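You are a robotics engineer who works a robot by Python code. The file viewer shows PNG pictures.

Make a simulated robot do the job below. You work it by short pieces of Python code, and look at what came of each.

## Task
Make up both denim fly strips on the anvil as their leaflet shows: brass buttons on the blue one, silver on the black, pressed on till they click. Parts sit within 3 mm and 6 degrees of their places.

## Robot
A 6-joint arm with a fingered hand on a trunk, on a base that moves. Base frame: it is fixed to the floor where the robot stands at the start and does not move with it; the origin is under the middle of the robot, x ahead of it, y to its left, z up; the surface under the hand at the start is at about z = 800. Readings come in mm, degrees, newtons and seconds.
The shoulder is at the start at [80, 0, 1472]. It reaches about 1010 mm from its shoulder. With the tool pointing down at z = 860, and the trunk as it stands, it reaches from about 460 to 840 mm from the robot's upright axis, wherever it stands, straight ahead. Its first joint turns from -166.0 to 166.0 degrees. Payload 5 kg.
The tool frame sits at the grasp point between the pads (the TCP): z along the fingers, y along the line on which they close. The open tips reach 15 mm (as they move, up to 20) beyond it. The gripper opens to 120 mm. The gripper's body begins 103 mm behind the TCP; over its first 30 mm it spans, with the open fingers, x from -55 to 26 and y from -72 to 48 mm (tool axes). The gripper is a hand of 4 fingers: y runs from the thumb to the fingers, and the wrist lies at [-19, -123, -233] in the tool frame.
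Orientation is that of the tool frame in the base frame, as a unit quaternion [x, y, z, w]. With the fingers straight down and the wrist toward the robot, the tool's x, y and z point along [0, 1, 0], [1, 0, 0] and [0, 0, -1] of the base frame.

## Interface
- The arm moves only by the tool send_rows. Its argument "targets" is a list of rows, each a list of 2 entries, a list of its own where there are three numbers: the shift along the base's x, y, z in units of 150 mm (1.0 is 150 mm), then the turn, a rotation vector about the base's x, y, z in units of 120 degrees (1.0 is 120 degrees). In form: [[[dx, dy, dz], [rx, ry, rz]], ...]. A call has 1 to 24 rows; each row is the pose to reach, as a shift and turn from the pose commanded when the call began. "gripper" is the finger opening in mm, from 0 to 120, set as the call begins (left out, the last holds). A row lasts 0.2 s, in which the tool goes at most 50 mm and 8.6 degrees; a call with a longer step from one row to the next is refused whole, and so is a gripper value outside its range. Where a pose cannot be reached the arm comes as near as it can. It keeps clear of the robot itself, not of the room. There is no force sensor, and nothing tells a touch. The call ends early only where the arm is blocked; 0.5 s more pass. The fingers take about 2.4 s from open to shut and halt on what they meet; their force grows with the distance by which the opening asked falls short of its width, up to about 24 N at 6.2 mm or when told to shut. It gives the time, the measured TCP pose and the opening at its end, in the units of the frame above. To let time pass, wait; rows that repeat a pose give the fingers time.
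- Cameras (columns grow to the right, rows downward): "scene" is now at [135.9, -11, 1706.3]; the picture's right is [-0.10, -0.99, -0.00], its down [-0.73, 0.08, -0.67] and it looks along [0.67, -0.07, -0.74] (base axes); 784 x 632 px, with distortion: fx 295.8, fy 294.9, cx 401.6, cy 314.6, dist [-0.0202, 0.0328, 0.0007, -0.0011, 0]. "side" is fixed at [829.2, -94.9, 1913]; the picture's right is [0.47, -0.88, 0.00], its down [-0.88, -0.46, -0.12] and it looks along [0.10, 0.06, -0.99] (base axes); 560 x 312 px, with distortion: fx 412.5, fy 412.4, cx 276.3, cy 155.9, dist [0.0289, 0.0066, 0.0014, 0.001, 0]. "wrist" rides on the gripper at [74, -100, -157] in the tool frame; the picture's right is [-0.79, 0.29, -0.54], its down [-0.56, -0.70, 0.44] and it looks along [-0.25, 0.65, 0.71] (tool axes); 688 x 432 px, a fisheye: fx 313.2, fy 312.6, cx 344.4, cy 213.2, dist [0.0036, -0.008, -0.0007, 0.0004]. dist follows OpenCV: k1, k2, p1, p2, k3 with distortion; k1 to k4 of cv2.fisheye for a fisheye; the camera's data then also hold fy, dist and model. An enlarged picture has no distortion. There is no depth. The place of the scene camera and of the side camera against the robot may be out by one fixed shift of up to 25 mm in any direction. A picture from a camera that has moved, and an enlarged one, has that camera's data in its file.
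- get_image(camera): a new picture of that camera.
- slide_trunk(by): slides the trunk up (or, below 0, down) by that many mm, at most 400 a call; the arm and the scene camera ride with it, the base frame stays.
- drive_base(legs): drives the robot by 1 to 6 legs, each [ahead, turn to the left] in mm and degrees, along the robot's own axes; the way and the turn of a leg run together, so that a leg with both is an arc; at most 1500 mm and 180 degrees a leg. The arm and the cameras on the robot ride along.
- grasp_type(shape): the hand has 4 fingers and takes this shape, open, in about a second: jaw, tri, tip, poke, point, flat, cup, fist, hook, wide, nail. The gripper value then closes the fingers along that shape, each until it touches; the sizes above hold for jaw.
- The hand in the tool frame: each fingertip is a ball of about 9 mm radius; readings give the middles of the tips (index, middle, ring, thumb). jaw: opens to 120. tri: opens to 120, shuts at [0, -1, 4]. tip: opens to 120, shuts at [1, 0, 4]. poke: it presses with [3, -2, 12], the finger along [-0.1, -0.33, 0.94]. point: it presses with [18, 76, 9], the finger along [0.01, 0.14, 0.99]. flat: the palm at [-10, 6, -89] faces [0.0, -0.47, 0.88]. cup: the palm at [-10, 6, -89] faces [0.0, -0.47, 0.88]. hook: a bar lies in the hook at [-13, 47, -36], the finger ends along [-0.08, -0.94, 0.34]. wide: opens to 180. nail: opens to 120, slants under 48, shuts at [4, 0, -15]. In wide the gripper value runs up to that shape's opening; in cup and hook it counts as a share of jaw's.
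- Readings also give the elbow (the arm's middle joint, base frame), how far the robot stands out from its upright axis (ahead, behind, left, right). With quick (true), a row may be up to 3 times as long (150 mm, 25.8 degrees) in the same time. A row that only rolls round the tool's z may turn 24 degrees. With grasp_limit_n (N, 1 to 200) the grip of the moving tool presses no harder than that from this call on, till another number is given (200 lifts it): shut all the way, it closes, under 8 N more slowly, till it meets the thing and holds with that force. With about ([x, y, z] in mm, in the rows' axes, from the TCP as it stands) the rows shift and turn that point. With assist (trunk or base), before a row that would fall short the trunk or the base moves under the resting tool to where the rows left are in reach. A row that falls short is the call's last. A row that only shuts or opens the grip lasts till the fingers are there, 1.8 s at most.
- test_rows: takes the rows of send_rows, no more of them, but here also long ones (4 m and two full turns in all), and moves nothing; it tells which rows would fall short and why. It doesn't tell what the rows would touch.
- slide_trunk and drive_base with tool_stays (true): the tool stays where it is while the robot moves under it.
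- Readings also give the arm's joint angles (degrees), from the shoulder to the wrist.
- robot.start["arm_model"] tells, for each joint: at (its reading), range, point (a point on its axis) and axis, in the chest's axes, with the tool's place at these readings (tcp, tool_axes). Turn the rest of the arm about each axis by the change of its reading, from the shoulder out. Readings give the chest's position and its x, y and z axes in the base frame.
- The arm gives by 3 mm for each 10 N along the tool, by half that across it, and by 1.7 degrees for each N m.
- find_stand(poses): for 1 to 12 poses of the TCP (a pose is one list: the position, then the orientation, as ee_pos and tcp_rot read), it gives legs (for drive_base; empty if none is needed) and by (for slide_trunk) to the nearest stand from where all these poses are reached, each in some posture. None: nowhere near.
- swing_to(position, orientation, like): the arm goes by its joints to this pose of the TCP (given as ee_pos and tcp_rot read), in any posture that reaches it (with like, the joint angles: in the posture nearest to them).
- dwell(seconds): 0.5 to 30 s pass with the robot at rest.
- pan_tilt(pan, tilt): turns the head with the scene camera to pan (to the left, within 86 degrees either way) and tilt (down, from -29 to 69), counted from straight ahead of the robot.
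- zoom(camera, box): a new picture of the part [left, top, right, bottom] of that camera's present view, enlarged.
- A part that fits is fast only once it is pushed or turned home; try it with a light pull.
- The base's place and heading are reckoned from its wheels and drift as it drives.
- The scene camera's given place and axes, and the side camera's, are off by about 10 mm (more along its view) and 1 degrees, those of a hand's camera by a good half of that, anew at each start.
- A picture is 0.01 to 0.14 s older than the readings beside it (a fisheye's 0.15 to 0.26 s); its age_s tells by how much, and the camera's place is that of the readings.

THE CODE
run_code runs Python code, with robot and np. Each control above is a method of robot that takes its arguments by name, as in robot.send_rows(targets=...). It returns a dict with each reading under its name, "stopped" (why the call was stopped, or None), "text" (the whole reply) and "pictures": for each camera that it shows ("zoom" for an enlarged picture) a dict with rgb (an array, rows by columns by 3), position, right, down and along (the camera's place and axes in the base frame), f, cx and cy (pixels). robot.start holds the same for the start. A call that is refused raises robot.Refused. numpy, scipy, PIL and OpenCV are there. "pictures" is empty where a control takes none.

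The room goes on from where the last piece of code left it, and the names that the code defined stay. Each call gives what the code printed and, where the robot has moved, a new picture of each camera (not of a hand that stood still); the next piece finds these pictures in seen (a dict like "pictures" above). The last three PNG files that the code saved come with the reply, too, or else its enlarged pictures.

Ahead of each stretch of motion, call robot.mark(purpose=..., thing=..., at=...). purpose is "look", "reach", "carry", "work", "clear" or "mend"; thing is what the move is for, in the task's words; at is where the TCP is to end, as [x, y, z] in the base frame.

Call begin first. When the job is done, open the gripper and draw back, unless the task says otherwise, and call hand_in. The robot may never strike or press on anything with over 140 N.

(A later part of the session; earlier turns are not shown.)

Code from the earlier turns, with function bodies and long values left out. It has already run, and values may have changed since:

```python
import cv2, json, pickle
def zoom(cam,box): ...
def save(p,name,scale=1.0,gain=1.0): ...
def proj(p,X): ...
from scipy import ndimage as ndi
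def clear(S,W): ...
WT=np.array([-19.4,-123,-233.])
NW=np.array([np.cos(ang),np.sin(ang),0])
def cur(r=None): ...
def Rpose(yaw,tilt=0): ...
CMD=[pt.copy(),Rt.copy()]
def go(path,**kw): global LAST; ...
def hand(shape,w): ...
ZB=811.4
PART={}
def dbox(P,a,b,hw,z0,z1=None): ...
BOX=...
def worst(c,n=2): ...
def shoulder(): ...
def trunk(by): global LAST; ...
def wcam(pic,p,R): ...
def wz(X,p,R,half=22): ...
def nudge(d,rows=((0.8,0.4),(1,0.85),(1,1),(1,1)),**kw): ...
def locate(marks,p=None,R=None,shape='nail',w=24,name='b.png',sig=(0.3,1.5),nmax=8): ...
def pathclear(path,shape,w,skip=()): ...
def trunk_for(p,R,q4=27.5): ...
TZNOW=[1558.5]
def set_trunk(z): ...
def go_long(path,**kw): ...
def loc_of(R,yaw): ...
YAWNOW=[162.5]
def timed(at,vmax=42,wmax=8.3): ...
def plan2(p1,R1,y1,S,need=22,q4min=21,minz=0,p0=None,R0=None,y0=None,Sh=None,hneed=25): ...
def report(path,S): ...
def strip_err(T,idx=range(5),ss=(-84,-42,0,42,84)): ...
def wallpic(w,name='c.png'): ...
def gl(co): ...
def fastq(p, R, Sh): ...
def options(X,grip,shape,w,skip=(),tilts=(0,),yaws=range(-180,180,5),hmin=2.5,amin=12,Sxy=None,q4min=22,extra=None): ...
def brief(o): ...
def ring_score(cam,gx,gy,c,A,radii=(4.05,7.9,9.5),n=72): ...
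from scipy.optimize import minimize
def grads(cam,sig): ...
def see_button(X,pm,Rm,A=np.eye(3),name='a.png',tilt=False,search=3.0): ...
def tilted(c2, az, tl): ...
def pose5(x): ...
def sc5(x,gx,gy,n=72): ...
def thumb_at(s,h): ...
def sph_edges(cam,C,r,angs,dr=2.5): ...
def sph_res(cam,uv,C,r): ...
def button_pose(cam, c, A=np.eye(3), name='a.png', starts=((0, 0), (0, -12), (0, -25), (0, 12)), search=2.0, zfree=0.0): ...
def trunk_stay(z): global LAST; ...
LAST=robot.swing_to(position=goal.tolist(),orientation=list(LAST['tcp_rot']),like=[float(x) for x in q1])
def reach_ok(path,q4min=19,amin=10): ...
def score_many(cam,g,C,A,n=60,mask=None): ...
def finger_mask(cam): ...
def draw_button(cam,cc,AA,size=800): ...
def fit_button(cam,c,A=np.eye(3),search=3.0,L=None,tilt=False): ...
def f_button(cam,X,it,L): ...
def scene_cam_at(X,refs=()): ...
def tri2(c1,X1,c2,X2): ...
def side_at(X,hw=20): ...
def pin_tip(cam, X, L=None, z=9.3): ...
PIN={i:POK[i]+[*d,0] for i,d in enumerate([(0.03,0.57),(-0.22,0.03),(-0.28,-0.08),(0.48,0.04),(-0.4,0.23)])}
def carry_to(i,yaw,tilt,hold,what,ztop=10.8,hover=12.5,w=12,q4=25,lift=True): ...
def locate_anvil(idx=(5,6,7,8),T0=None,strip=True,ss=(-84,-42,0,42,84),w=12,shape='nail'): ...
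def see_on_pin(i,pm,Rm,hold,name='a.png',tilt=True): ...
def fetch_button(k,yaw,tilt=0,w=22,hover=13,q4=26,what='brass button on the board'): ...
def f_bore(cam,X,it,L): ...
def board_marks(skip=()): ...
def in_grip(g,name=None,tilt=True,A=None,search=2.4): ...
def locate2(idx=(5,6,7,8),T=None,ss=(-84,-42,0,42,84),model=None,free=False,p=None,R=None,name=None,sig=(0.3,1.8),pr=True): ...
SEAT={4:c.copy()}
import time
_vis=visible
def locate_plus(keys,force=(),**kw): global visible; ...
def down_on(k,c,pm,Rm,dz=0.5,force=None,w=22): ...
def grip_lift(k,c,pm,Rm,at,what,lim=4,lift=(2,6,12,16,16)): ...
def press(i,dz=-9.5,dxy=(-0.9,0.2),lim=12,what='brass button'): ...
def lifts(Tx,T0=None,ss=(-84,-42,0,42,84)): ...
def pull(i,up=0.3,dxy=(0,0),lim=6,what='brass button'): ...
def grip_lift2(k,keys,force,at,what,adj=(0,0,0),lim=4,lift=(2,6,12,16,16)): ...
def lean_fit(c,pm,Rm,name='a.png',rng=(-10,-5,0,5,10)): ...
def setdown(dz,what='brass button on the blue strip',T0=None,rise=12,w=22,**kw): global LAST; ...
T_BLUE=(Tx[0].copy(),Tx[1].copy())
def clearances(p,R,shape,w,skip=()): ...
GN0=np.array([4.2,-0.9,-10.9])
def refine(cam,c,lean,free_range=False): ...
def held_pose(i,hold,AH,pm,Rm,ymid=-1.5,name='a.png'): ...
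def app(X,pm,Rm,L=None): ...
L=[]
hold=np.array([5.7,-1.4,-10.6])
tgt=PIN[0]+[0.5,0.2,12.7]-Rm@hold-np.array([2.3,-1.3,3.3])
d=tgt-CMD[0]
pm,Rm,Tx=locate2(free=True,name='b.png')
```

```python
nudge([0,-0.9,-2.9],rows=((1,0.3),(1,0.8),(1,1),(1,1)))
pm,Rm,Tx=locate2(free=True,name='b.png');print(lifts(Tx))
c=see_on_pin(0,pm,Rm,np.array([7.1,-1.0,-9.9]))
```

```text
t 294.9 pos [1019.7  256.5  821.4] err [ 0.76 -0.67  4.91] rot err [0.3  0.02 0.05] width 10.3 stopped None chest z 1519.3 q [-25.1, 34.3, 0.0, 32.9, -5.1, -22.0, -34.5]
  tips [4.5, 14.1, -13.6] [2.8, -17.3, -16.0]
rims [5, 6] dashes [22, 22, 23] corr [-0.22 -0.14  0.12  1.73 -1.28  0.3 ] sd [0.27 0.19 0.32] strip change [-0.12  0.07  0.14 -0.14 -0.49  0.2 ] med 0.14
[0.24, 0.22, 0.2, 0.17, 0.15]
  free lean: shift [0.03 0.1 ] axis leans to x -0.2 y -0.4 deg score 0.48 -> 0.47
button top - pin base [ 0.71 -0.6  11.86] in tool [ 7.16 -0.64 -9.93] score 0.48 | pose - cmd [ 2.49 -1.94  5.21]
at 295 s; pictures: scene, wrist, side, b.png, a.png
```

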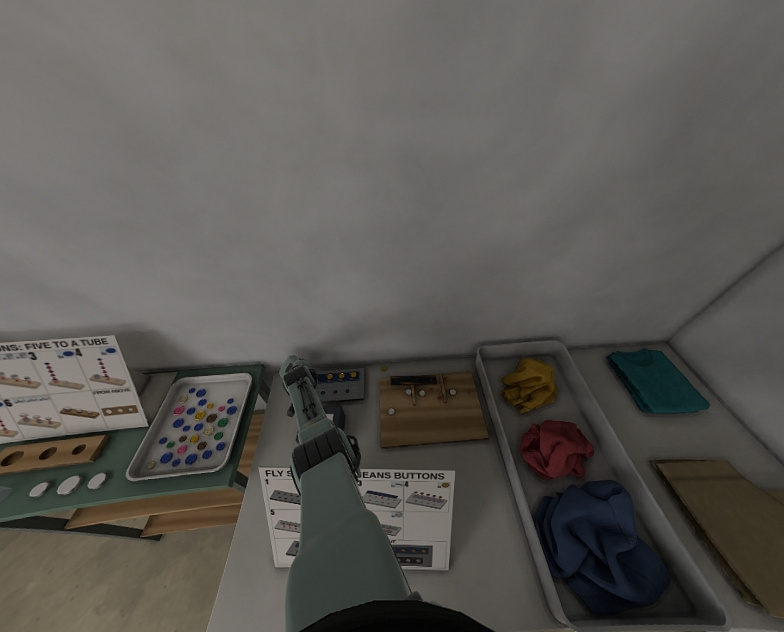

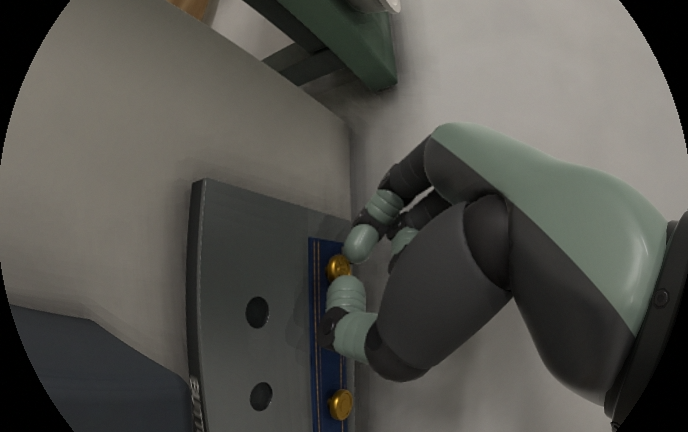

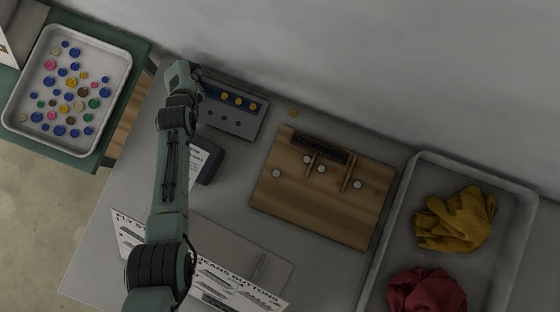

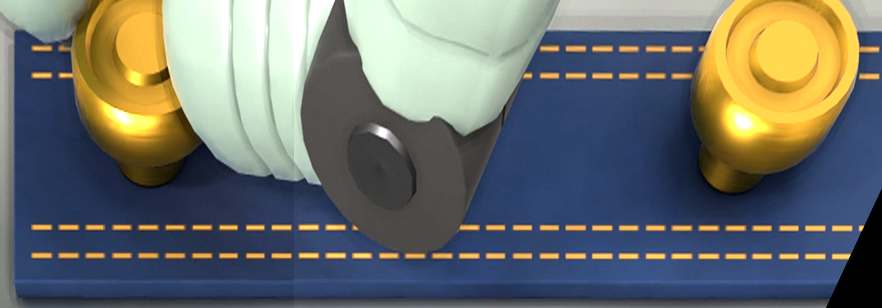

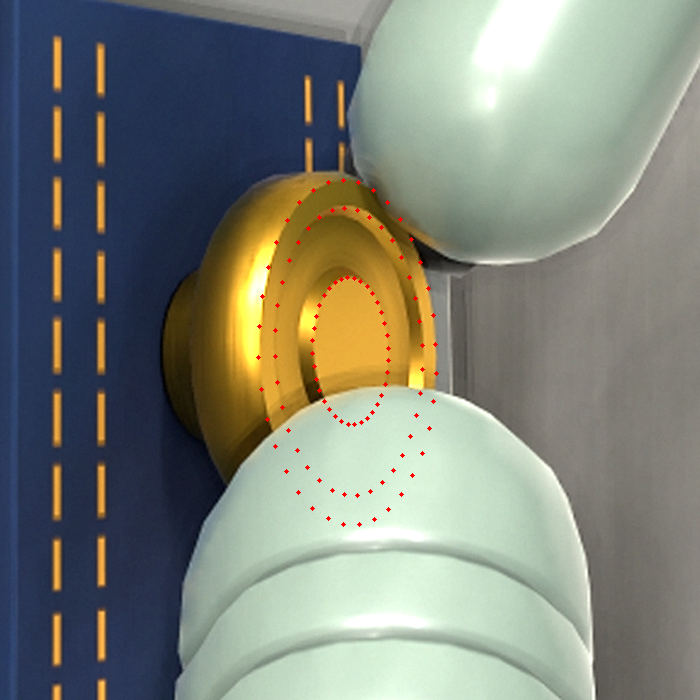

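```python
robot.mark(purpose='clear',thing='brass button on the blue strip',at=(pm+[0,0,12]).tolist())
go([(CMD[0]+[-0.15*z,0,z],CMD[1]) for z in (0.2,0.4,1.5,6,12,12)],gripper=22)
pm,Rm,Tx=locate2(free=True,name='b.png');print(lifts(Tx))
SEAT[0]=see_button(PIN[0]+[0,0,11.2],pm,Rm,tilt=True)
GN=GN0
t=np.radians(30);GX=10.3*np.array([np.cos(t),0,-np.sin(t)])-6.05*np.array([np.sin(t),0,np.cos(t)])+[0,-0.9,0];print(GX)
print('BX',brief(options(PART['BX']+[0,0,4.5],GX,'nail',22,('BX',),tilts=(-25,-30,-35),yaws=range(60,135,5))))
for F in ((900,-245),(895,-180),(930,-290)):
    print(F,brief(options(np.array([*F,ZB+10.2]),np.array([6,-1.4,-8.0]),'nail',22,('BX',),tilts=(40,),yaws=range(-180,180,10))))
    print(' level',brief(options(np.array([*F,ZB+9]),GN0,'nail',22,('BX',),tilts=(0,),yaws=range(-180,180,10))))
```

```text
t 297.8 pos [1019.6  257.9  831.7] err [2.46 0.73 3.21] rot err [ 0.14 -0.05  0.14] width 23.3 stopped None chest z 1519.3 q [-25.2, 32.2, 0.0, 38.7, -4.6, -25.7, -35.0]
  tips [4.4, 21.9, -14.5] [2.9, -21.4, -16.3]
rims [5, 6] dashes [22, 23, 25] corr [-0.13 -0.06  0.01 -0.74 -3.58  0.3 ] sd [0.24 0.14 0.31] strip change [-0.07  0.1   0.09 -0.18 -0.45  0.13] med 0.13
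[0.1, 0.11, 0.13, 0.14, 0.15]
  free lean: shift [ 0.05 -0.  ] axis leans to x -0.3 y -0.1 deg score 0.83 -> 0.84
button - expected [ 1.36 -0.49  0.  ] in tool [10.22  1.74  0.84] score 0.83
[  5.9   -0.9  -10.39]
BX 
   tilt -25: 105(wall3 a50 z1428) 110(wall4 a60 z1412) 115(wall4 a52 z1388) 
   tilt -30: 95(wall3 a34 z1476) 100(wall6 a33 z1460) 105(wall8 a37 z1444) 110(wall8 a45 z1428) 115(wall6 a40 z1404) 
   tilt -35: 85(wall3 a39 z1516) 90(wall6 a26 z1500) 95(wall8 a37 z1492) 100(wall11 a32 z1476) 105(wall12 a33 z1460) 110(wall11 a40 z1444) 115(wall8 a35 z1420) 120(wall4 a50 z1404)
(900, -245) 
   tilt 40: -20(tub11 a14 z1558) -10(tub6 a28 z1558)
 level 
   tilt 0: -170(rib23 a68 z1476) -160(rib24 a70 z1492) -150(rib26 a65 z1508) -140(rib210 a58 z1524) -130(rib215 a67 z1548) -120(rib220 a47 z1558) -110(rib224 a19 z1558) 60(rib215 a27 z1558) 70(rib222 a52 z1558) 80(rib226 a72 z1548) 90(rib228 a60 z1524) 100(rib228 a46 z1500) 110(rib228 a47 z1484) 120(rib229 a45 z1468) 130(S329 a55 z1460) 140(S323 a58 z1452) 150(S319 a51 z1444)
(895, -180) 
   tilt 40: 60(T84 a14 z1396)
 level 
   tilt 0: -160(S218 a63 z1500) -150(rib114 a66 z1516) -140(rib110 a64 z1532) -130(rib19 a59 z1548) -120(rib111 a43 z1558) -110(rib115 a17 z1558) 80(rib119 a27 z1558) 90(rib124 a60 z1558) 100(rib222 a62 z1540) 110(rib216 a47 z1516) 120(rib213 a46 z1500) 130(rib213 a60 z1492) 140(rib215 a48 z1476) 150(T815 a65 z1476)
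(930, -290) 
 level 
   tilt 0: -170(S36 a57 z1412) -160(S34 a59 z1436) -150(S34 a60 z1460) -140(S35 a59 z1484) -130(S38 a58 z1508) -120(rib29 a61 z1532) -110(rib27 a70 z1558) -100(rib29 a31 z1558) 30(S34 a21 z1558) 40(S34 a39 z1558) 50(S36 a70 z1558) 60(S310 a63 z1532) 70(tub8 a59 z1508) 80(tub5 a56 z1484) 90(tub5 a54 z1460) 100(tub5 a52 z1436) 110(tub8 a63 z1420) 120(tub12 a53 z1396) 130(T513 a47 z1380)
at 298 s; pictures: scene, wrist, side, b.png, a.png
```

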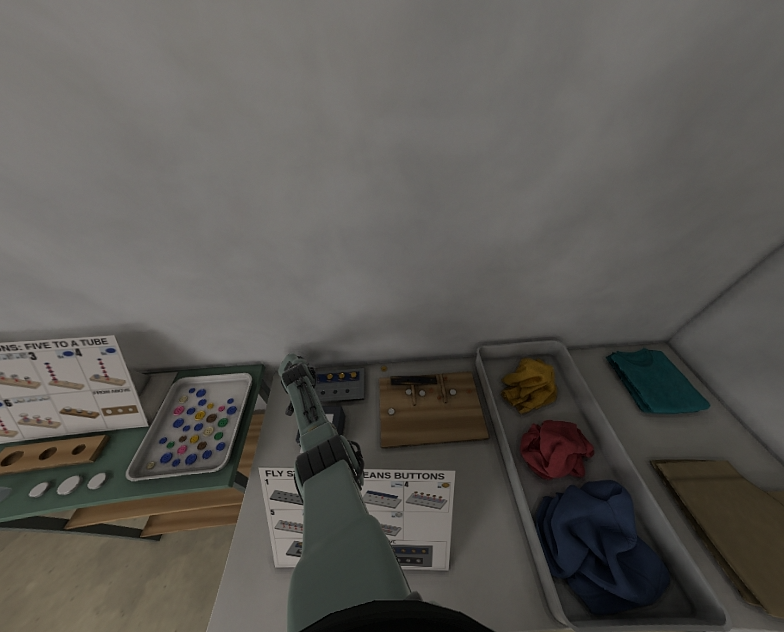

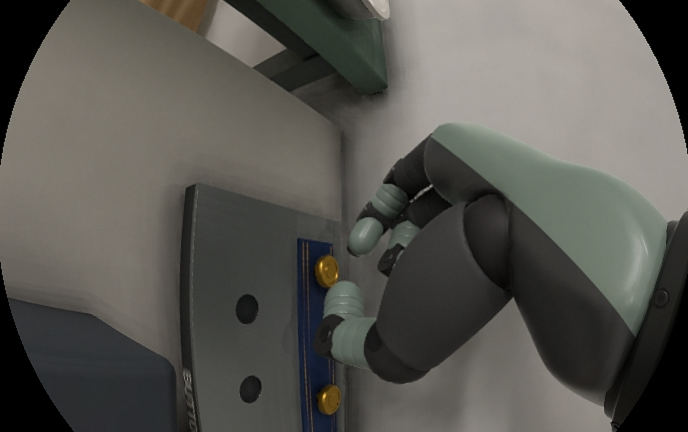

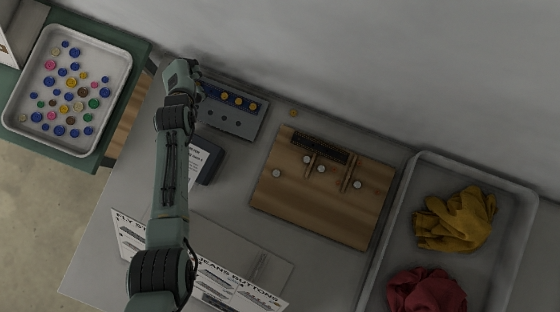

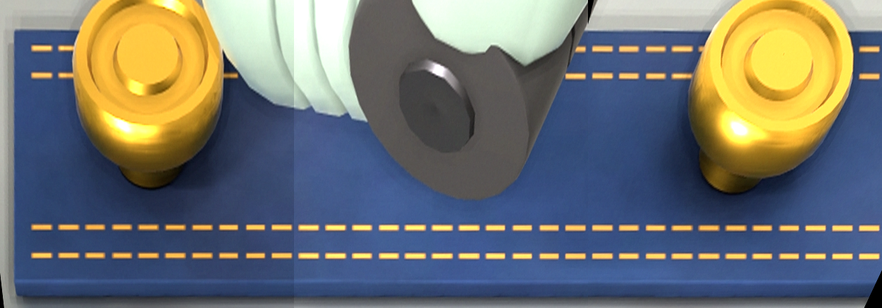

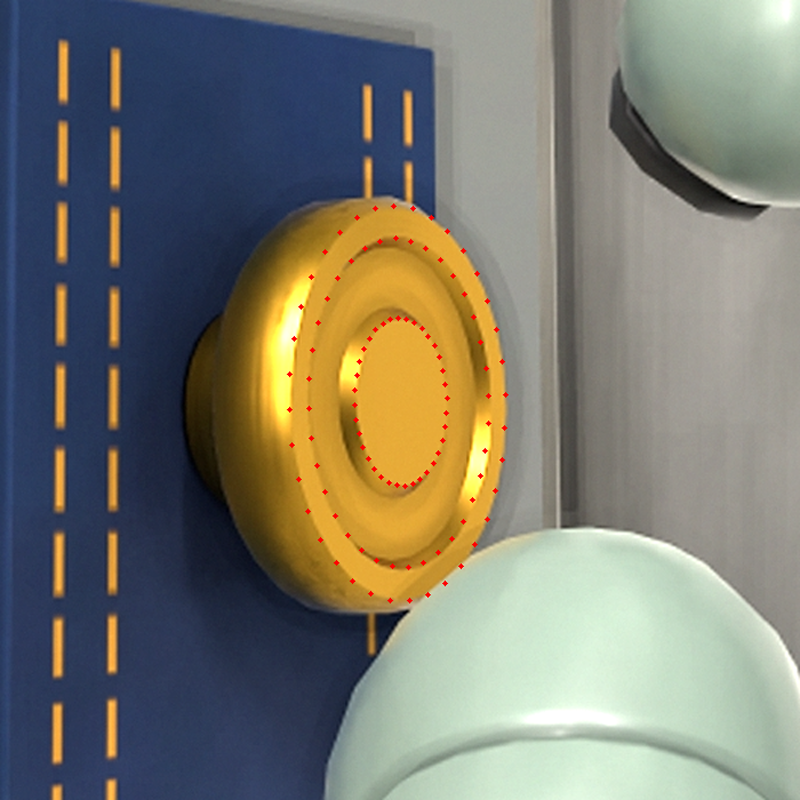

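```python
t0=time.time();GF=np.array([6,-1.4,-8.0]);res=[]
for x in range(860,1001,20):
    for y in range(-300,-29,30):
        F=np.array([x,y,ZB+10.2])
        if min(np.linalg.norm((F-v)[:2]) for k,v in PART.items() if k!='BX')<38: continue
        if min(dbox(F[None],*BOX[k])[0] for k in('rib1','rib2','black'))<28: continue
        o=options(F,GF,'nail',22,('BX',),tilts=(40,),yaws=range(-180,180,10),hmin=4,amin=18)
        if o: print((x,y),brief(o).replace('\n',''))
print(time.time()-t0)
p2=zoom('side',[240,110,400,260]);save(p2,'a.png',2,1.4)
```

```text
(860, -240)    tilt 40: -160(rib236 a19 z1524) -20(tub21 a21 z1558) -10(tub16 a32 z1558) 0(tub8 a42 z1558)
(860, -210)    tilt 40: 0(rib226 a23 z1558) 10(tub23 a31 z1558) 20(tub17 a36 z1540) 30(tub14 a40 z1516) 40(rib29 a29 z1484) 50(rib25 a18 z1452) 70(T815 a22 z1396)
(860, -180)    tilt 40: 20(rib220 a28 z1558) 30(rib214 a30 z1532) 40(rib214 a20 z1500) 80(rib119 a21 z1388)
(860, -30)    tilt 40: 90(S07 a27 z1404)
(880, -300)    tilt 40: -180(rib231 a20 z1436)
(880, -270)    tilt 40: -180(rib213 a19 z1436)
(880, -240)    tilt 40: -180(rib27 a23 z1436) -10(tub13 a28 z1558) 0(tub6 a40 z1558)
(880, -210)    tilt 40: -160(rib131 a19 z1500) 0(rib212 a20 z1558) 10(rib212 a37 z1558) 20(rib28 a42 z1532)
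(880, -180)    tilt 40: 40(T85 a21 z1484)
(900, -240)    tilt 40: -10(tub11 a25 z1558)
(900, -210)    tilt 40: 20(rib25 a37 z1516) 30(S35 a20 z1476)
(900, -180)    tilt 40: -170(S210 a20 z1436)
1.135157823562622
at 298 s; pictures: a.png
```

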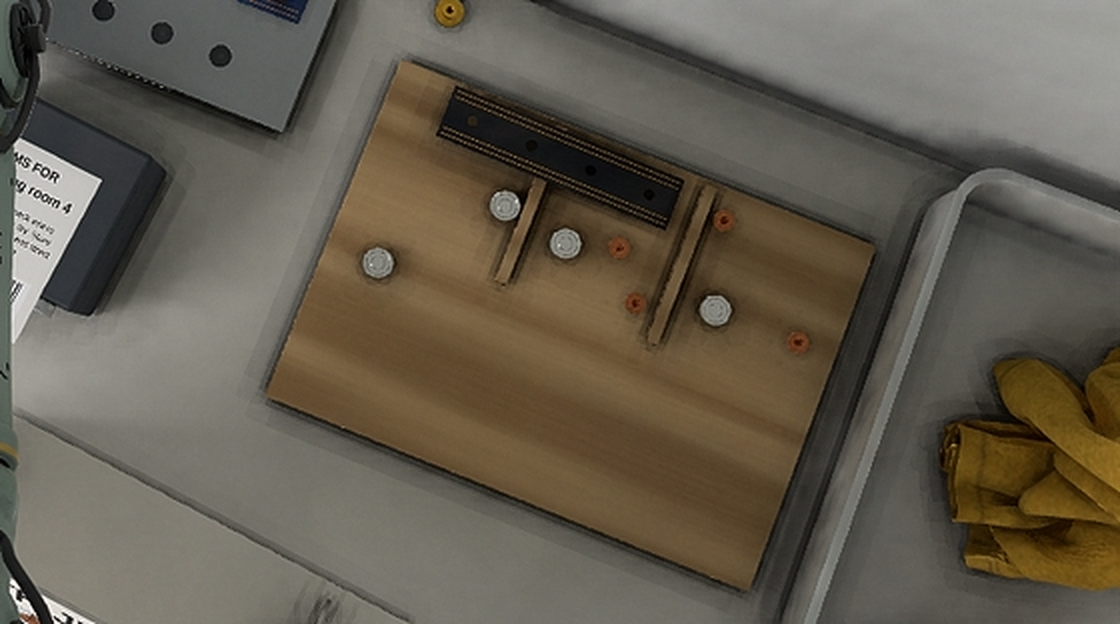

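```python
T_BLUE=(T_BLUE[0]+T_BLUE[1]@[-0.2,-0.45,0],T_BLUE[1])
t=np.radians(32);DN=np.array([np.sin(t),0,np.cos(t)]);HZ=np.array([np.cos(t),0,-np.sin(t)])
GXT=10.4*HZ-10.16*DN+[0,-0.9,0];print(GXT)
R=Rpose(103,-32);final=PART['BX']+[0,0,9]-R@GXT;zt=trunk_for(final,R,26);print(final,zt,worst(clearances(final,R,'nail',22,('BX',)),3))
robot.mark(purpose='mend',thing='brass button lying upside down on the table',at=final.tolist())
drop=max(TZNOW[0]-zt,0);S=hand('nail',22)
path=plan2(final+[0,0,13+drop]-3*NW,R,103,S,minz=15,need=15)
rp=report(path,S);pc=pathclear(path,'nail',22,('BX',));print(drop,rp,pc,reach_ok(path))
Sh=np.array([*shoulder()[:2],zt]);print(clear(Sh,final+R@WT)[:2],clear(Sh,final+[0,0,13]-3*NW+R@WT)[:2])
```

```text
[  3.44  -0.9  -14.13]
[1083.64   -7.8   801.84] 1457.62873322646 wall 9 black 29 P4 36
plan (dx,dz,dyaw,pw) (-40, 30, 20, 3) short by 0 arm 10 hand 22 q4 26 q6 74
reach: arm 9 q4 27..48 False
60.97126677353958 (12, 9.7, [23, 27, 31, 35, 39, 40, 28, 26, 28, 19, 14, 12], 47) (11, 'wall', 12.5) False
(array(34.14), np.float64(25.999999999999957)) (array(13.85), np.float64(35.43053326889939))
at 298 s; pictures: none, as the robot has not moved
```

```python
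def approach(final,R,yaw,S,hover=13,q4=29,back=0,minz=15,w=22,skip=(),gripper=None,hmin=2,top=1558.5,shape='nail'):
    hp=final+[0,0,hover]-back*NW;zt=trunk_for(hp,R,q4);up=top-TZNOW[0];up=0 if up<3 else up;zr=TZNOW[0]+up
    drop=max(zr-zt,0);drop=0 if drop<6 else drop
    Sh=np.array([*shoulder()[:2],zr]);path=plan2(hp+[0,0,drop],R,yaw,S,minz=minz,need=15,p0=CMD[0]+[0,0,up],Sh=Sh)
    if not drop: path.append(path[-1])
    W=np.array([p+R_@WT for p,R_ in path]);c_,q4_,fd=clear(np.broadcast_to(Sh,W.shape),W);pc=pathclear(path,shape,w,skip)
    a=clear(Sh-[0,0,drop],hp+R@WT)[:2];print('rows',len(path),'arm %.0f q4 %.0f'%(c_.min(),q4_.min()),pc,'hover arm',a,'drop',drop,'final',worst(clearances(final,R,shape,w,skip),3))
    assert c_.min()>11 and q4_.min()>19 and pc[2]>hmin and a[0]>10
    if up: set_trunk(zr)
    rp=report(path,S);print(rp);assert rp[1]>10 and min(rp[2])>2
    go_long(path,**({} if gripper is None else dict(gripper=gripper)));YAWNOW[0]=yaw
    if drop: set_trunk(TZNOW[0]-drop)
approach(final,R,103,S,hover=13,q4=29,back=2.5,skip=('BX',))
pm,Rm=cur()
save(wz(PART['BX']+[0,0,5],pm,Rm,40),'a.png',1.2,1.6)
```

```text
plan (dx,dz,dyaw,pw) (-20, 15, 0, 1) short by 0 arm 23 hand 22 q4 29 q6 62
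rows 9 arm 23 q4 29 (8, 'wall', 12.0) hover arm (array(33.86), np.float64(28.99999999999989)) drop 89.05998873511044 final wall 9 black 29 P4 36
trunk 39.9 pos [1018.0, 256.9, 872.2] err [ 0.86 -0.27  3.81] chest z 1557.3 q [-25.3, 32.0, 0.0, 39.0, -4.6, -25.9, -35.0] None
(9, 21.6, [24, 30, 34, 35, 34, 29, 22, 15, 12], 83)
t 301.2 pos [1081.5   -9.6  907.1] err [ 0.34 -1.5   3.2 ] rot err [ 0.13  0.11 -0.17] width 23.3 stopped None chest z 1557.3 q [11.8, 39.3, 0.0, 30.7, 51.7, -63.3, -139.4]
  tips [4.4, 21.9, -14.5] [2.9, -21.4, -16.3]
trunk -89.1 pos [1080.7, -8.6, 818.4] err [-0.46 -0.5   3.6 ] chest z 1470.0 q [11.7, 39.3, 0.0, 30.6, 51.6, -63.3, -139.3] None
at 303 s; pictures: scene, wrist, side, a.png
```

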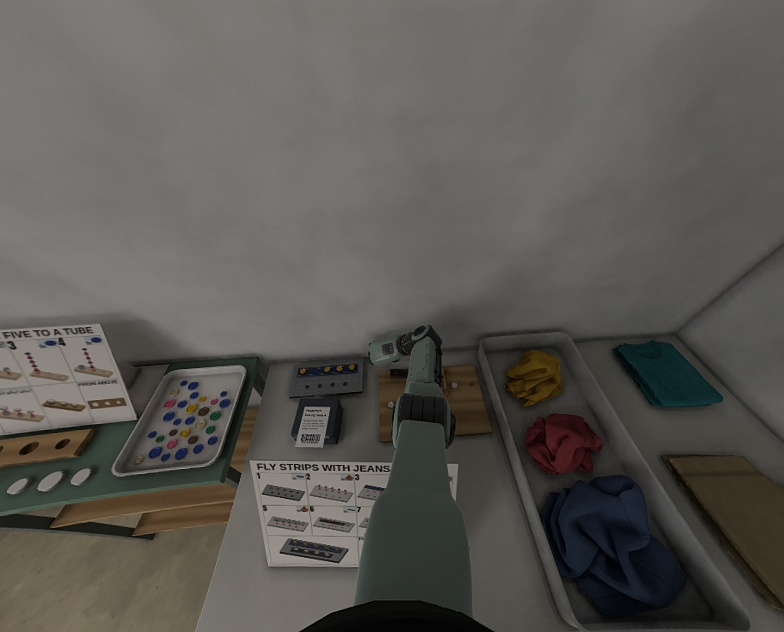

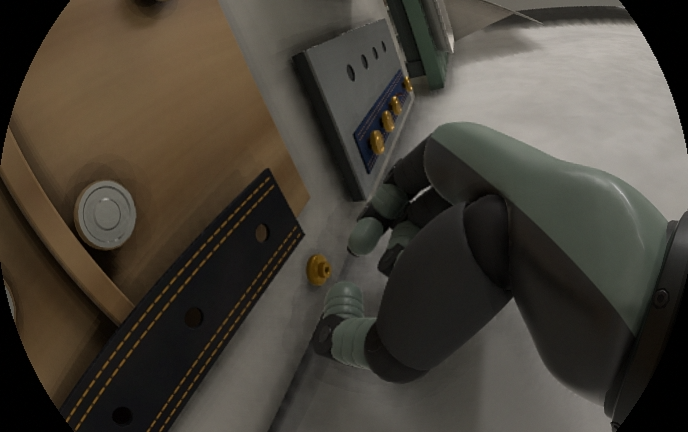

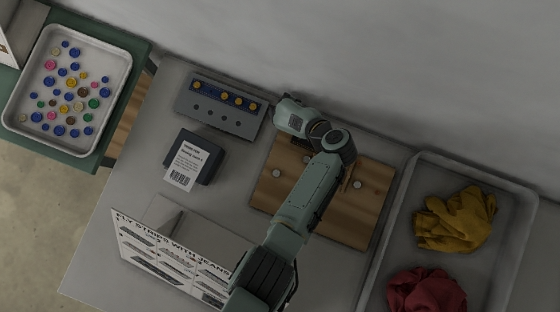

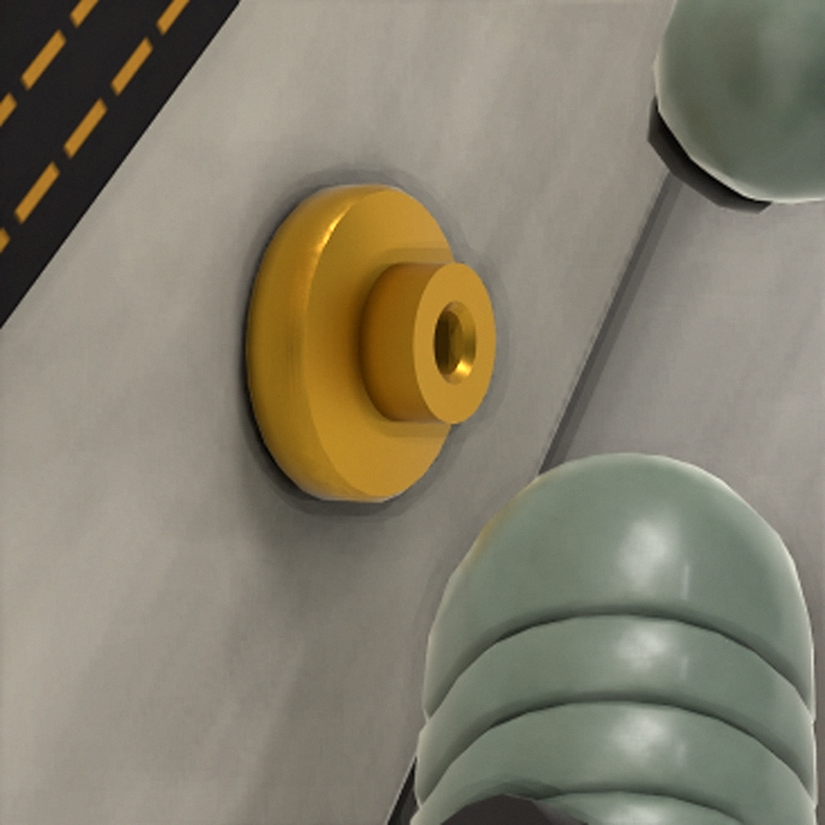

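```python
marks=[(PART['S1']+[0,0,9],f_button),(SEAT[4],f_button),(SEAT[3],f_button),(PART['BX']+[0,0,9],f_bore)]
visible=lambda X,p,R,S,rad=6: True
try: pm,Rm=locate(marks,shape='nail',w=22,nmax=8,sig=(0.3,2.0))
finally: visible=_vis
print(pm-CMD[0])
def circ_score(cam,g,c,A,circs,n=72,mask=None):
    tot=[]
    for r,z,a0,a1 in circs:
        th=np.radians(np.linspace(a0,a1,n));P=c+(np.c_[r*np.cos(th),r*np.sin(th),z+0*th])@A.T;uv=proj(cam,P)
        tv=np.gradient(uv,axis=0);nv=np.c_[tv[:,1],-tv[:,0]];nv/=np.linalg.norm(nv,axis=1,keepdims=True)
        a=ndi.map_coordinates(g[0],[uv[:,1],uv[:,0]],order=1);b=ndi.map_coordinates(g[1],[uv[:,1],uv[:,0]],order=1)
        tot.append(np.tanh(np.maximum(np.abs(a*nv[:,0]+b*nv[:,1])-2*np.abs(a*nv[:,1]-b*nv[:,0]),0)/0.015).mean())
    return float(np.mean(tot))
CB=[(5,0,0,360),(2.5,0,0,360)]
def fit_shank(X,pm,Rm,A=np.eye(3),search=2.5,name='a.png'):
    cam=wcam(wz(X,pm,Rm,32),pm,Rm);ppm=cam['f']/np.linalg.norm(X-cam['position']);g=grads(cam,max(0.14*ppm,1))
    v=np.arange(-search,search+.01,0.25);b=max((circ_score(cam,g,X+[i,j,0],A,CB,36),i,j) for i in v for j in v)
    f=minimize(lambda x:-circ_score(cam,g,X+[*x,0],A,CB),b[1:],method='Nelder-Mead',options=dict(initial_simplex=np.array(b[1:])+np.array([[0,0],[.12,0],[0,.12]]),xatol=0.005));c=X+[*f.x,0]
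    draw_inv(cam,c,A,name);print('shank end - expected',c-X,'in tool',(c-pm)@Rm,'score %.2f'%-f.fun);return c
def draw_inv(cam,c,A,name='a.png'):
    im=np.clip(cam['rgb']*1.6,0,255).astype(np.uint8).copy();th=np.radians(np.arange(0,360,8))
    for r,z,col in ((5,0,(255,0,0)),(2.5,0,(255,0,0)),(9.5,-4.7,(0,0,255)),(9.5,-9,(0,255,0))):
        for u in proj(cam,c+np.c_[r*np.cos(th),r*np.sin(th),z+0*th]@A.T): cv2.circle(im,(int(round(u[0])),int(round(u[1]))),1,col,-1)
    if name: save(im,name,1.2)
c=fit_shank(PART['BX']+[0,0,9],pm,Rm);print('to go',(c-Rm@GXT)-pm)
```

```text
locate n 3 of 4 corr [-0.09 -0.07 -0.1   2.61 -1.94 -0.83] sd [0.21 0.51 0.86] rms 1.46
[ 2.15 -2.44  2.77]
shank end - expected [-2.49 -2.67  0.  ] in tool [13.55 -0.39 -1.88] score 0.87
to go [ -2.17   0.06 -15.74]
at 303 s; pictures: b.png, a.png
```

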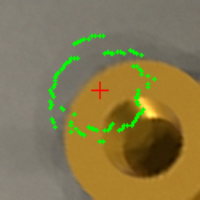

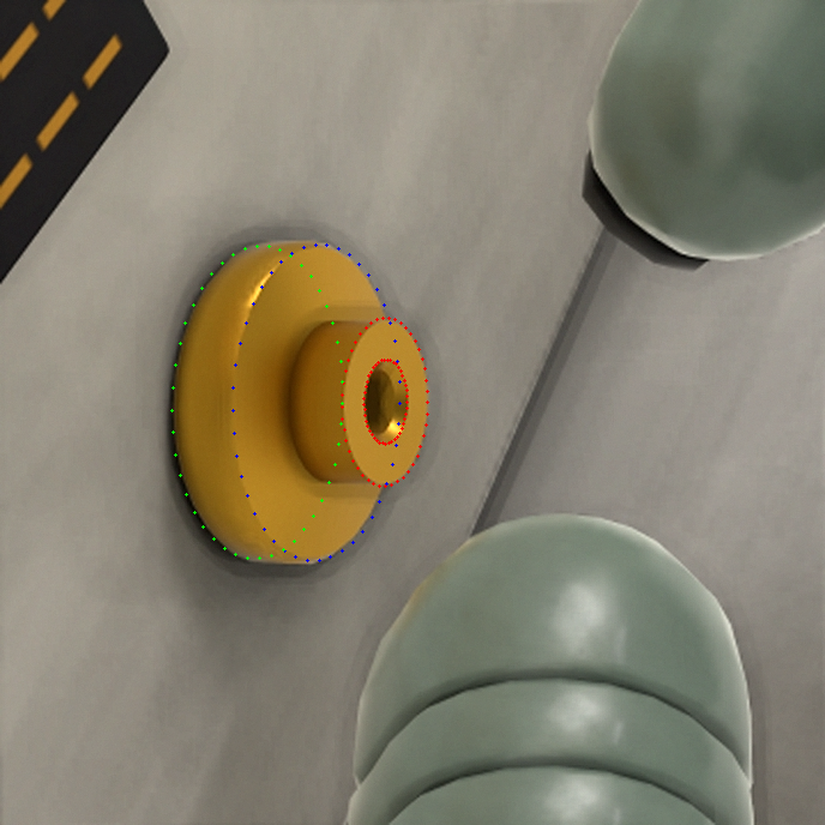

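```python
def f_shank(cam,X,it,L):
    ppm=cam['f']/np.linalg.norm(X-cam['position']);g=grads(cam,max(0.14*ppm,1));sr=4.5 if it==0 else 1.0
    v=np.arange(-sr,sr+.01,0.25);b=max((circ_score(cam,g,X+[i,j,0],np.eye(3),CB,36),i,j) for i in v for j in v)
    f=minimize(lambda x:-circ_score(cam,g,X+[*x,0],np.eye(3),CB),b[1:],method='Nelder-Mead',options=dict(initial_simplex=np.array(b[1:])+np.array([[0,0],[.12,0],[0,.12]]),xatol=0.005))
    return X+[*f.x,0],-f.fun>0.6
def f_button_w(cam,X,it,L):
    c,s=fit_button(cam,X,search=4.0 if it==0 else 1.6,L=None);print('   ',(c-X).round(2),round(s,2));return c,s>0.4
def locate_all(marks,**kw):
    global visible
    visible=lambda X,p,R,S,rad=6: True
    try: return locate(marks,**kw)
    finally: visible=_vis
marks=[(PART['S1']+[0,0,9],f_button_w),(SEAT[4],f_button_w),(SEAT[3],f_button_w),(PART['BX']+[0,0,9],f_shank)]
pm,Rm=locate_all(marks,shape='nail',w=22,nmax=8,sig=(0.3,2.0));print(pm-CMD[0])
c=fit_shank(PART['BX']+[0,0,9],pm,Rm);print('to go',(c-Rm@GXT)-pm)
```

```text
[-1.65  4.3   0.  ] 0.81
    [-2.44  2.1   0.  ] 0.9
    [-2.36  3.61  0.  ] 0.47
    [0.74 1.43 0.  ] 0.76
    [ 0.1 -0.1  0. ] 0.79
    [-0.17  1.8   0.  ] 0.74
    [0.55 0.37 0.  ] 0.75
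    [-0.02  0.09  0.  ] 0.83
    [-0.37  0.12  0.  ] 0.72
locate n 4 of 4 corr [-0.32 -1.74 -0.11  2.79 -1.63  1.19] sd [0.31 0.49 0.3 ] rms 1.23
[ 2.33 -2.13  4.79]
shank end - expected [-0.14 -0.18  0.  ] in tool [12.43  1.33  0.86] score 0.87
to go [  0.3    2.21 -17.48]
at 303 s; pictures: a.png
```

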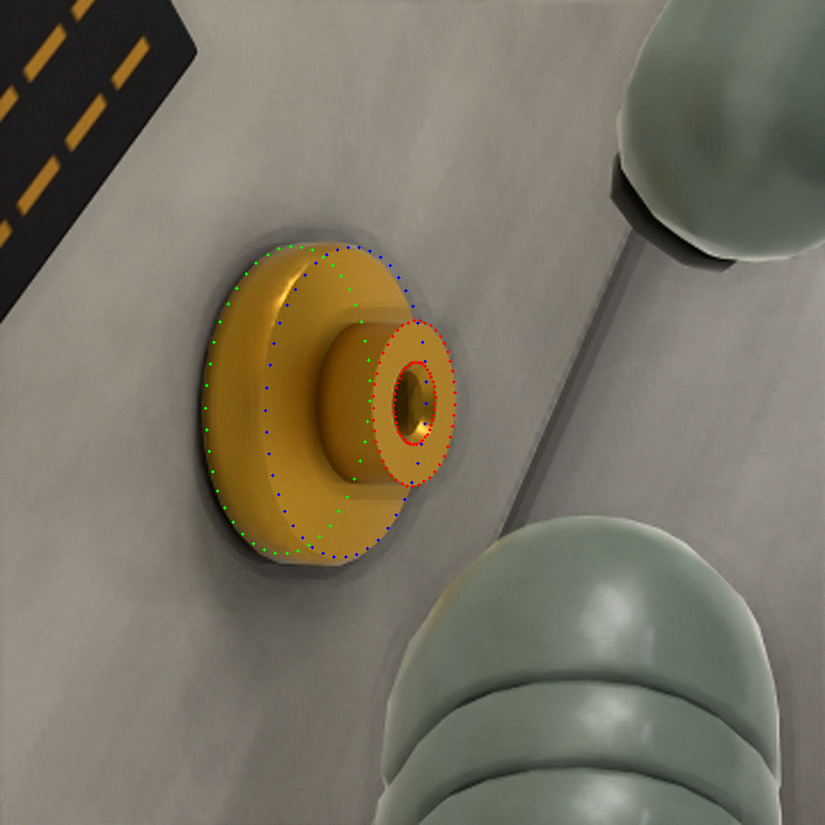

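```python
def sil_range(c,pm,Rm,A=np.eye(3),zc=-6.8,name=None):
    # range from the cap's width across the line of sight
    cam=wcam(wz(c,pm,Rm,26),pm,Rm);o=cam['position'];m=c+zc*A[:,2];d=(m-o)/np.linalg.norm(m-o);u=np.cross(d,A[:,2]);u/=np.linalg.norm(u);v=np.cross(u,d)
    f=cam['rgb'].astype(float);g=(f[...,0]-f[...,2])/(f[...,0]+f[...,2]+5);out=[]
    for sg in (1,-1):
        best=0
        for b in np.arange(-2.5,2.6,0.25):
            r=np.arange(8.5,11.5,0.02);uv=proj(cam,m+sg*r[:,None]*u+b*v);p_=ndi.map_coordinates(ndi.gaussian_filter(g,0.7),[uv[:,1],uv[:,0]],order=1)
            k=np.argmin(np.gradient(ndi.gaussian_filter1d(p_,3)));best=max(best,r[k]) if p_[:k].mean()-p_[k:].mean()>0.15 else best
        out.append(best)
    print('half widths',out,'range now %.1f, by size %.1f'%(np.linalg.norm(m-o),np.linalg.norm(m-o)*20/sum(out)));return out
sil_range(c,pm,Rm)
nudge([0.3,2.2,-4.0],rows=((0.7,0.5),(1,1),(1,1)))
set_trunk(TZNOW[0]-9)
pm,Rm=locate_all(marks,shape='nail',w=22,nmax=8,sig=(0.3,2.0));print(pm-CMD[0])
c=fit_shank(PART['BX']+[0,0,9],pm,Rm);print('to go',(c-Rm@GXT)-pm);sil_range(c,pm,Rm)
```

```text
half widths [np.float64(10.119999999999965), np.float64(9.759999999999973)] range now 196.5, by size 197.6
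t 303.5 pos [1082.5   -7.8  815.5] err [ 1.04 -1.9   4.7 ] rot err [ 0.04 -0.01 -0.2 ] width 23.3 stopped None chest z 1468.8 q [11.5, 40.1, 0.0, 28.4, 52.1, -62.1, -140.4]
  tips [4.4, 21.9, -14.5] [2.9, -21.4, -16.3]
trunk -9.0 pos [1081.5, -6.8, 805.6] err [ 0.04 -0.9   3.8 ] chest z 1459.8 q [11.5, 40.2, 0.0, 28.1, 52.3, -62.0, -140.6] None
    [-0.18  3.76  0.  ] 0.81
    [-1.49  1.61  0.  ] 0.76
    [-1.14  5.18  0.  ] 0.8
    [0.63 0.6  0.  ] 0.76
    [0.02 0.01 0.  ] 0.71
    [-0.47  0.18  0.  ] 0.71
    [0.62 0.52 0.  ] 0.76
    [-0.01  0.07  0.  ] 0.71
    [-0.47  0.03  0.  ] 0.71
locate n 4 of 4 corr [-0.32 -1.5  -0.02  2.03 -1.24  1.25] sd [0.42 0.55 0.27] rms 1.36
[ 2.07 -2.14  5.05]
shank end - expected [-0.07 -0.13  0.  ] in tool [ 5.79 -0.88 -9.98] score 0.92
to go [ 0.32  0.05 -4.76]
half widths [np.float64(9.699999999999974), np.float64(9.759999999999973)] range now 188.7, by size 193.9
at 304 s; pictures: scene, wrist, side, a.png
```

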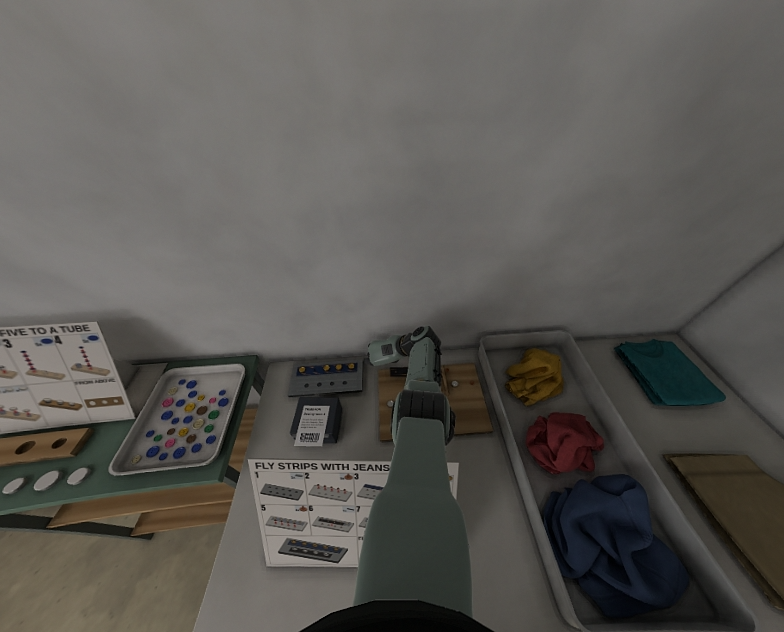

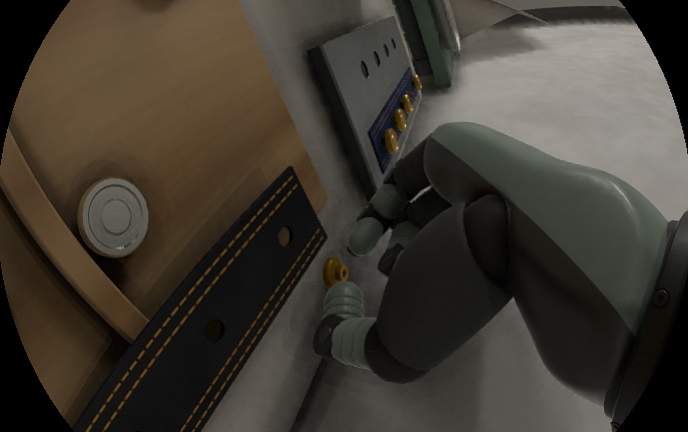

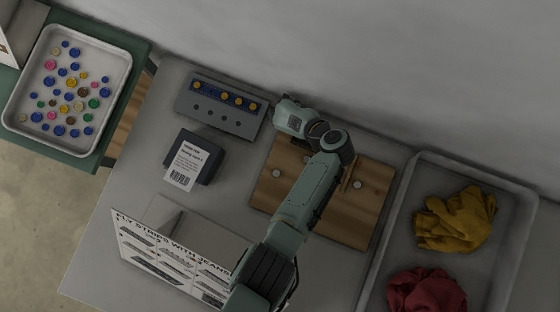

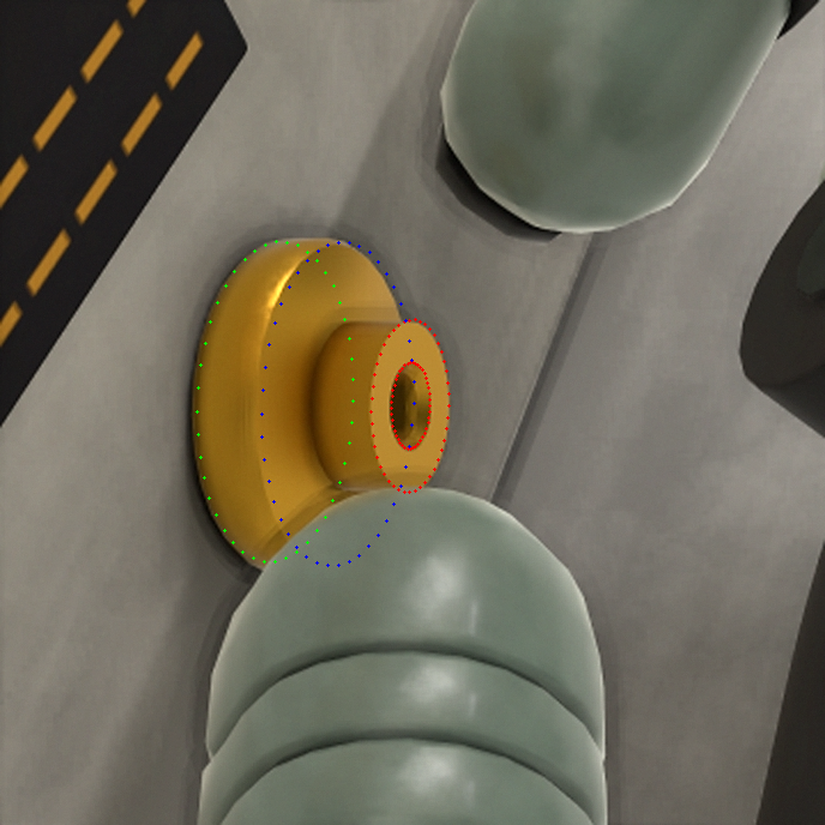

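```python
def rel_shank(name='a.png',X=None):
    # nominal orientation; height from the map place of the button
    p_,R_=cur();R_=CMD[1];X=PART['BX']+[0,0,9] if X is None else X
    p_=CMD[0]+[2.1,-2.1,5.0];cam=wcam(wz(X,p_,R_,32),p_,R_);c,ok=f_shank(cam,X,0,None);o=cam['position'];d=(c-o)/np.linalg.norm(c-o)
    draw_inv(cam,c,np.eye(3),name);return (o-p_)@R_,d@R_,R_
o1,d1,R_=rel_shank()
set_trunk(TZNOW[0]-5.8)
o2,d2,R_=rel_shank()
for rng in (182,184,186,188): print(rng,o1+d1*(rng+2.6),o2+d2*rng,'moved',R_@((o1+d1*(rng+2.6))-(o2+d2*rng)))
print(GXT)
pm,Rm=locate_all(marks,shape='nail',w=22,nmax=8,sig=(0.3,2.0));print(pm-CMD[0])
c=fit_shank(PART['BX']+[0,0,9],pm,Rm);print('to go',(c-Rm@GXT)-pm)
```

```text
trunk -5.8 pos [1082.3, -7.0, 799.8] err [ 0.84 -1.1   3.8 ] chest z 1454.2 q [11.5, 40.2, 0.0, 28.0, 52.2, -62.0, -140.6] None
182 [  6.11  -1.31 -10.66] [  3.2   -1.38 -15.38] moved [ 0.02  0.07 -5.55]
184 [ 5.38 -0.3  -9.1 ] [  2.43  -0.35 -13.85] moved [ 0.    0.05 -5.59]
186 [ 4.66  0.71 -7.53] [  1.66   0.68 -12.31] moved [-0.01  0.03 -5.64]
188 [ 3.93  1.72 -5.97] [  0.89   1.7  -10.78] moved [-0.03  0.01 -5.69]
[  3.44  -0.9  -14.13]
    [0.42 2.97 0.  ] 0.83
    [-0.74  1.39  0.  ] 0.69
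    [-0.36  4.59  0.  ] 0.79
    [0.64 0.67 0.  ] 0.76
    [ 0.03 -0.01  0.  ] 0.64
    [-0.37  0.32  0.  ] 0.69
    [0.64 0.57 0.  ] 0.76
    [-0.01  0.07  0.  ] 0.65
    [-0.36  0.11  0.  ] 0.69
locate n 4 of 4 corr [-0.33 -1.51 -0.02  1.39 -1.1   1.49] sd [0.43 0.54 0.25] rms 1.26
[ 2.23 -2.2   5.29]
shank end - expected [-0.1  -0.18  0.  ] in tool [  2.87  -0.88 -14.72] score 0.97
to go [0.13 0.06 0.81]
at 305 s; pictures: scene, wrist, side, a.png
```

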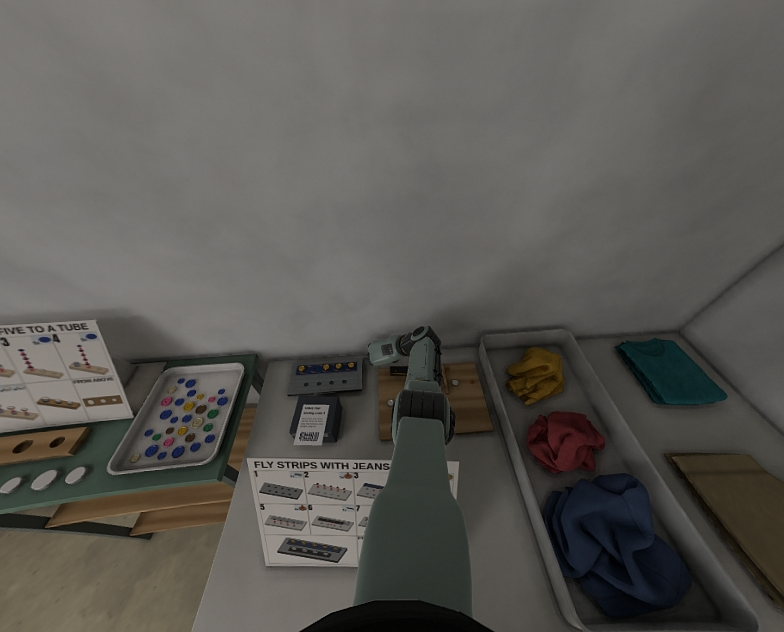

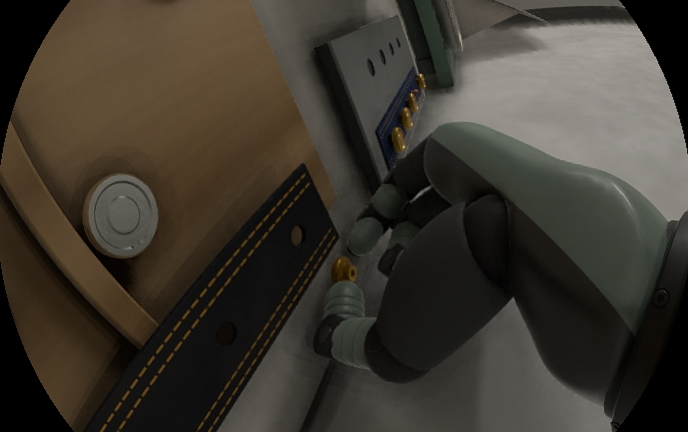

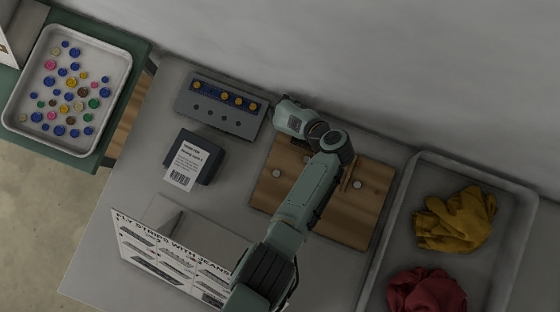

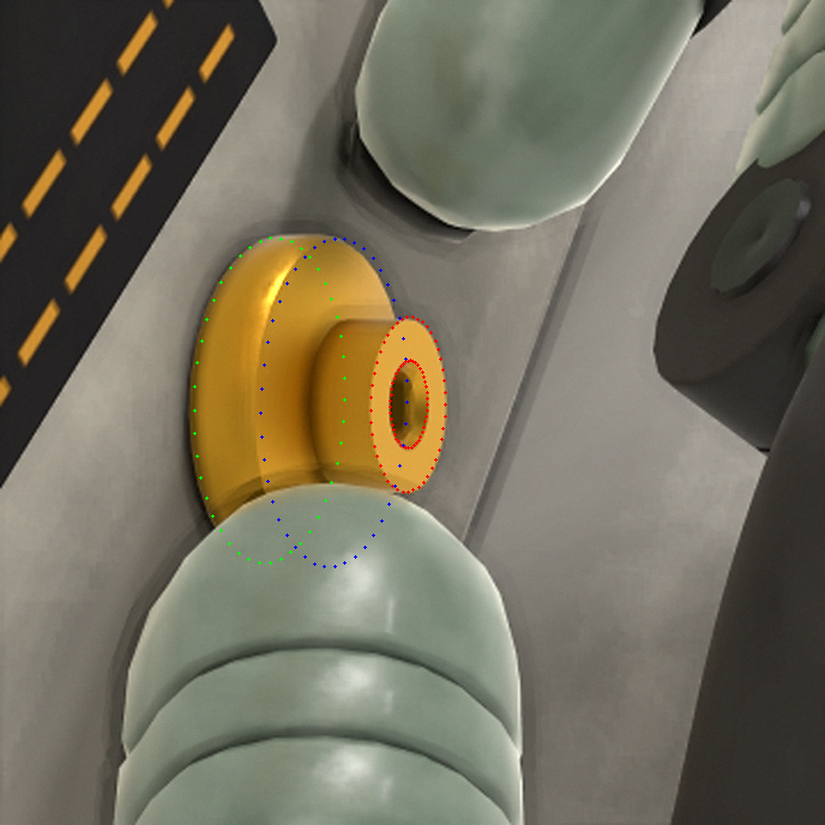

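```python
o1,d1=o2,d2
trunk(-1.2);TZNOW[0]-=1.2
o2,d2,R_=rel_shank()
rng=183
for dr in (0,0.25,0.5): print(dr,o2+d2*rng,'moved',R_@((o1+d1*(rng+dr))-(o2+d2*rng)))
```

```text
trunk -1.2 pos [1082.2, -6.7, 799.9] err [ 0.74 -0.8   5.1 ] chest z 1453.1 q [11.5, 40.2, 0.0, 28.2, 52.2, -62.2, -140.4] None
0 [  2.77  -0.82 -14.67] moved [-0.   -0.05 -0.07]
0.25 [  2.77  -0.82 -14.67] moved [ 0.15  0.12 -0.18]
0.5 [  2.77  -0.82 -14.67] moved [ 0.3   0.29 -0.29]
at 306 s; pictures: scene, wrist, side, a.png
```

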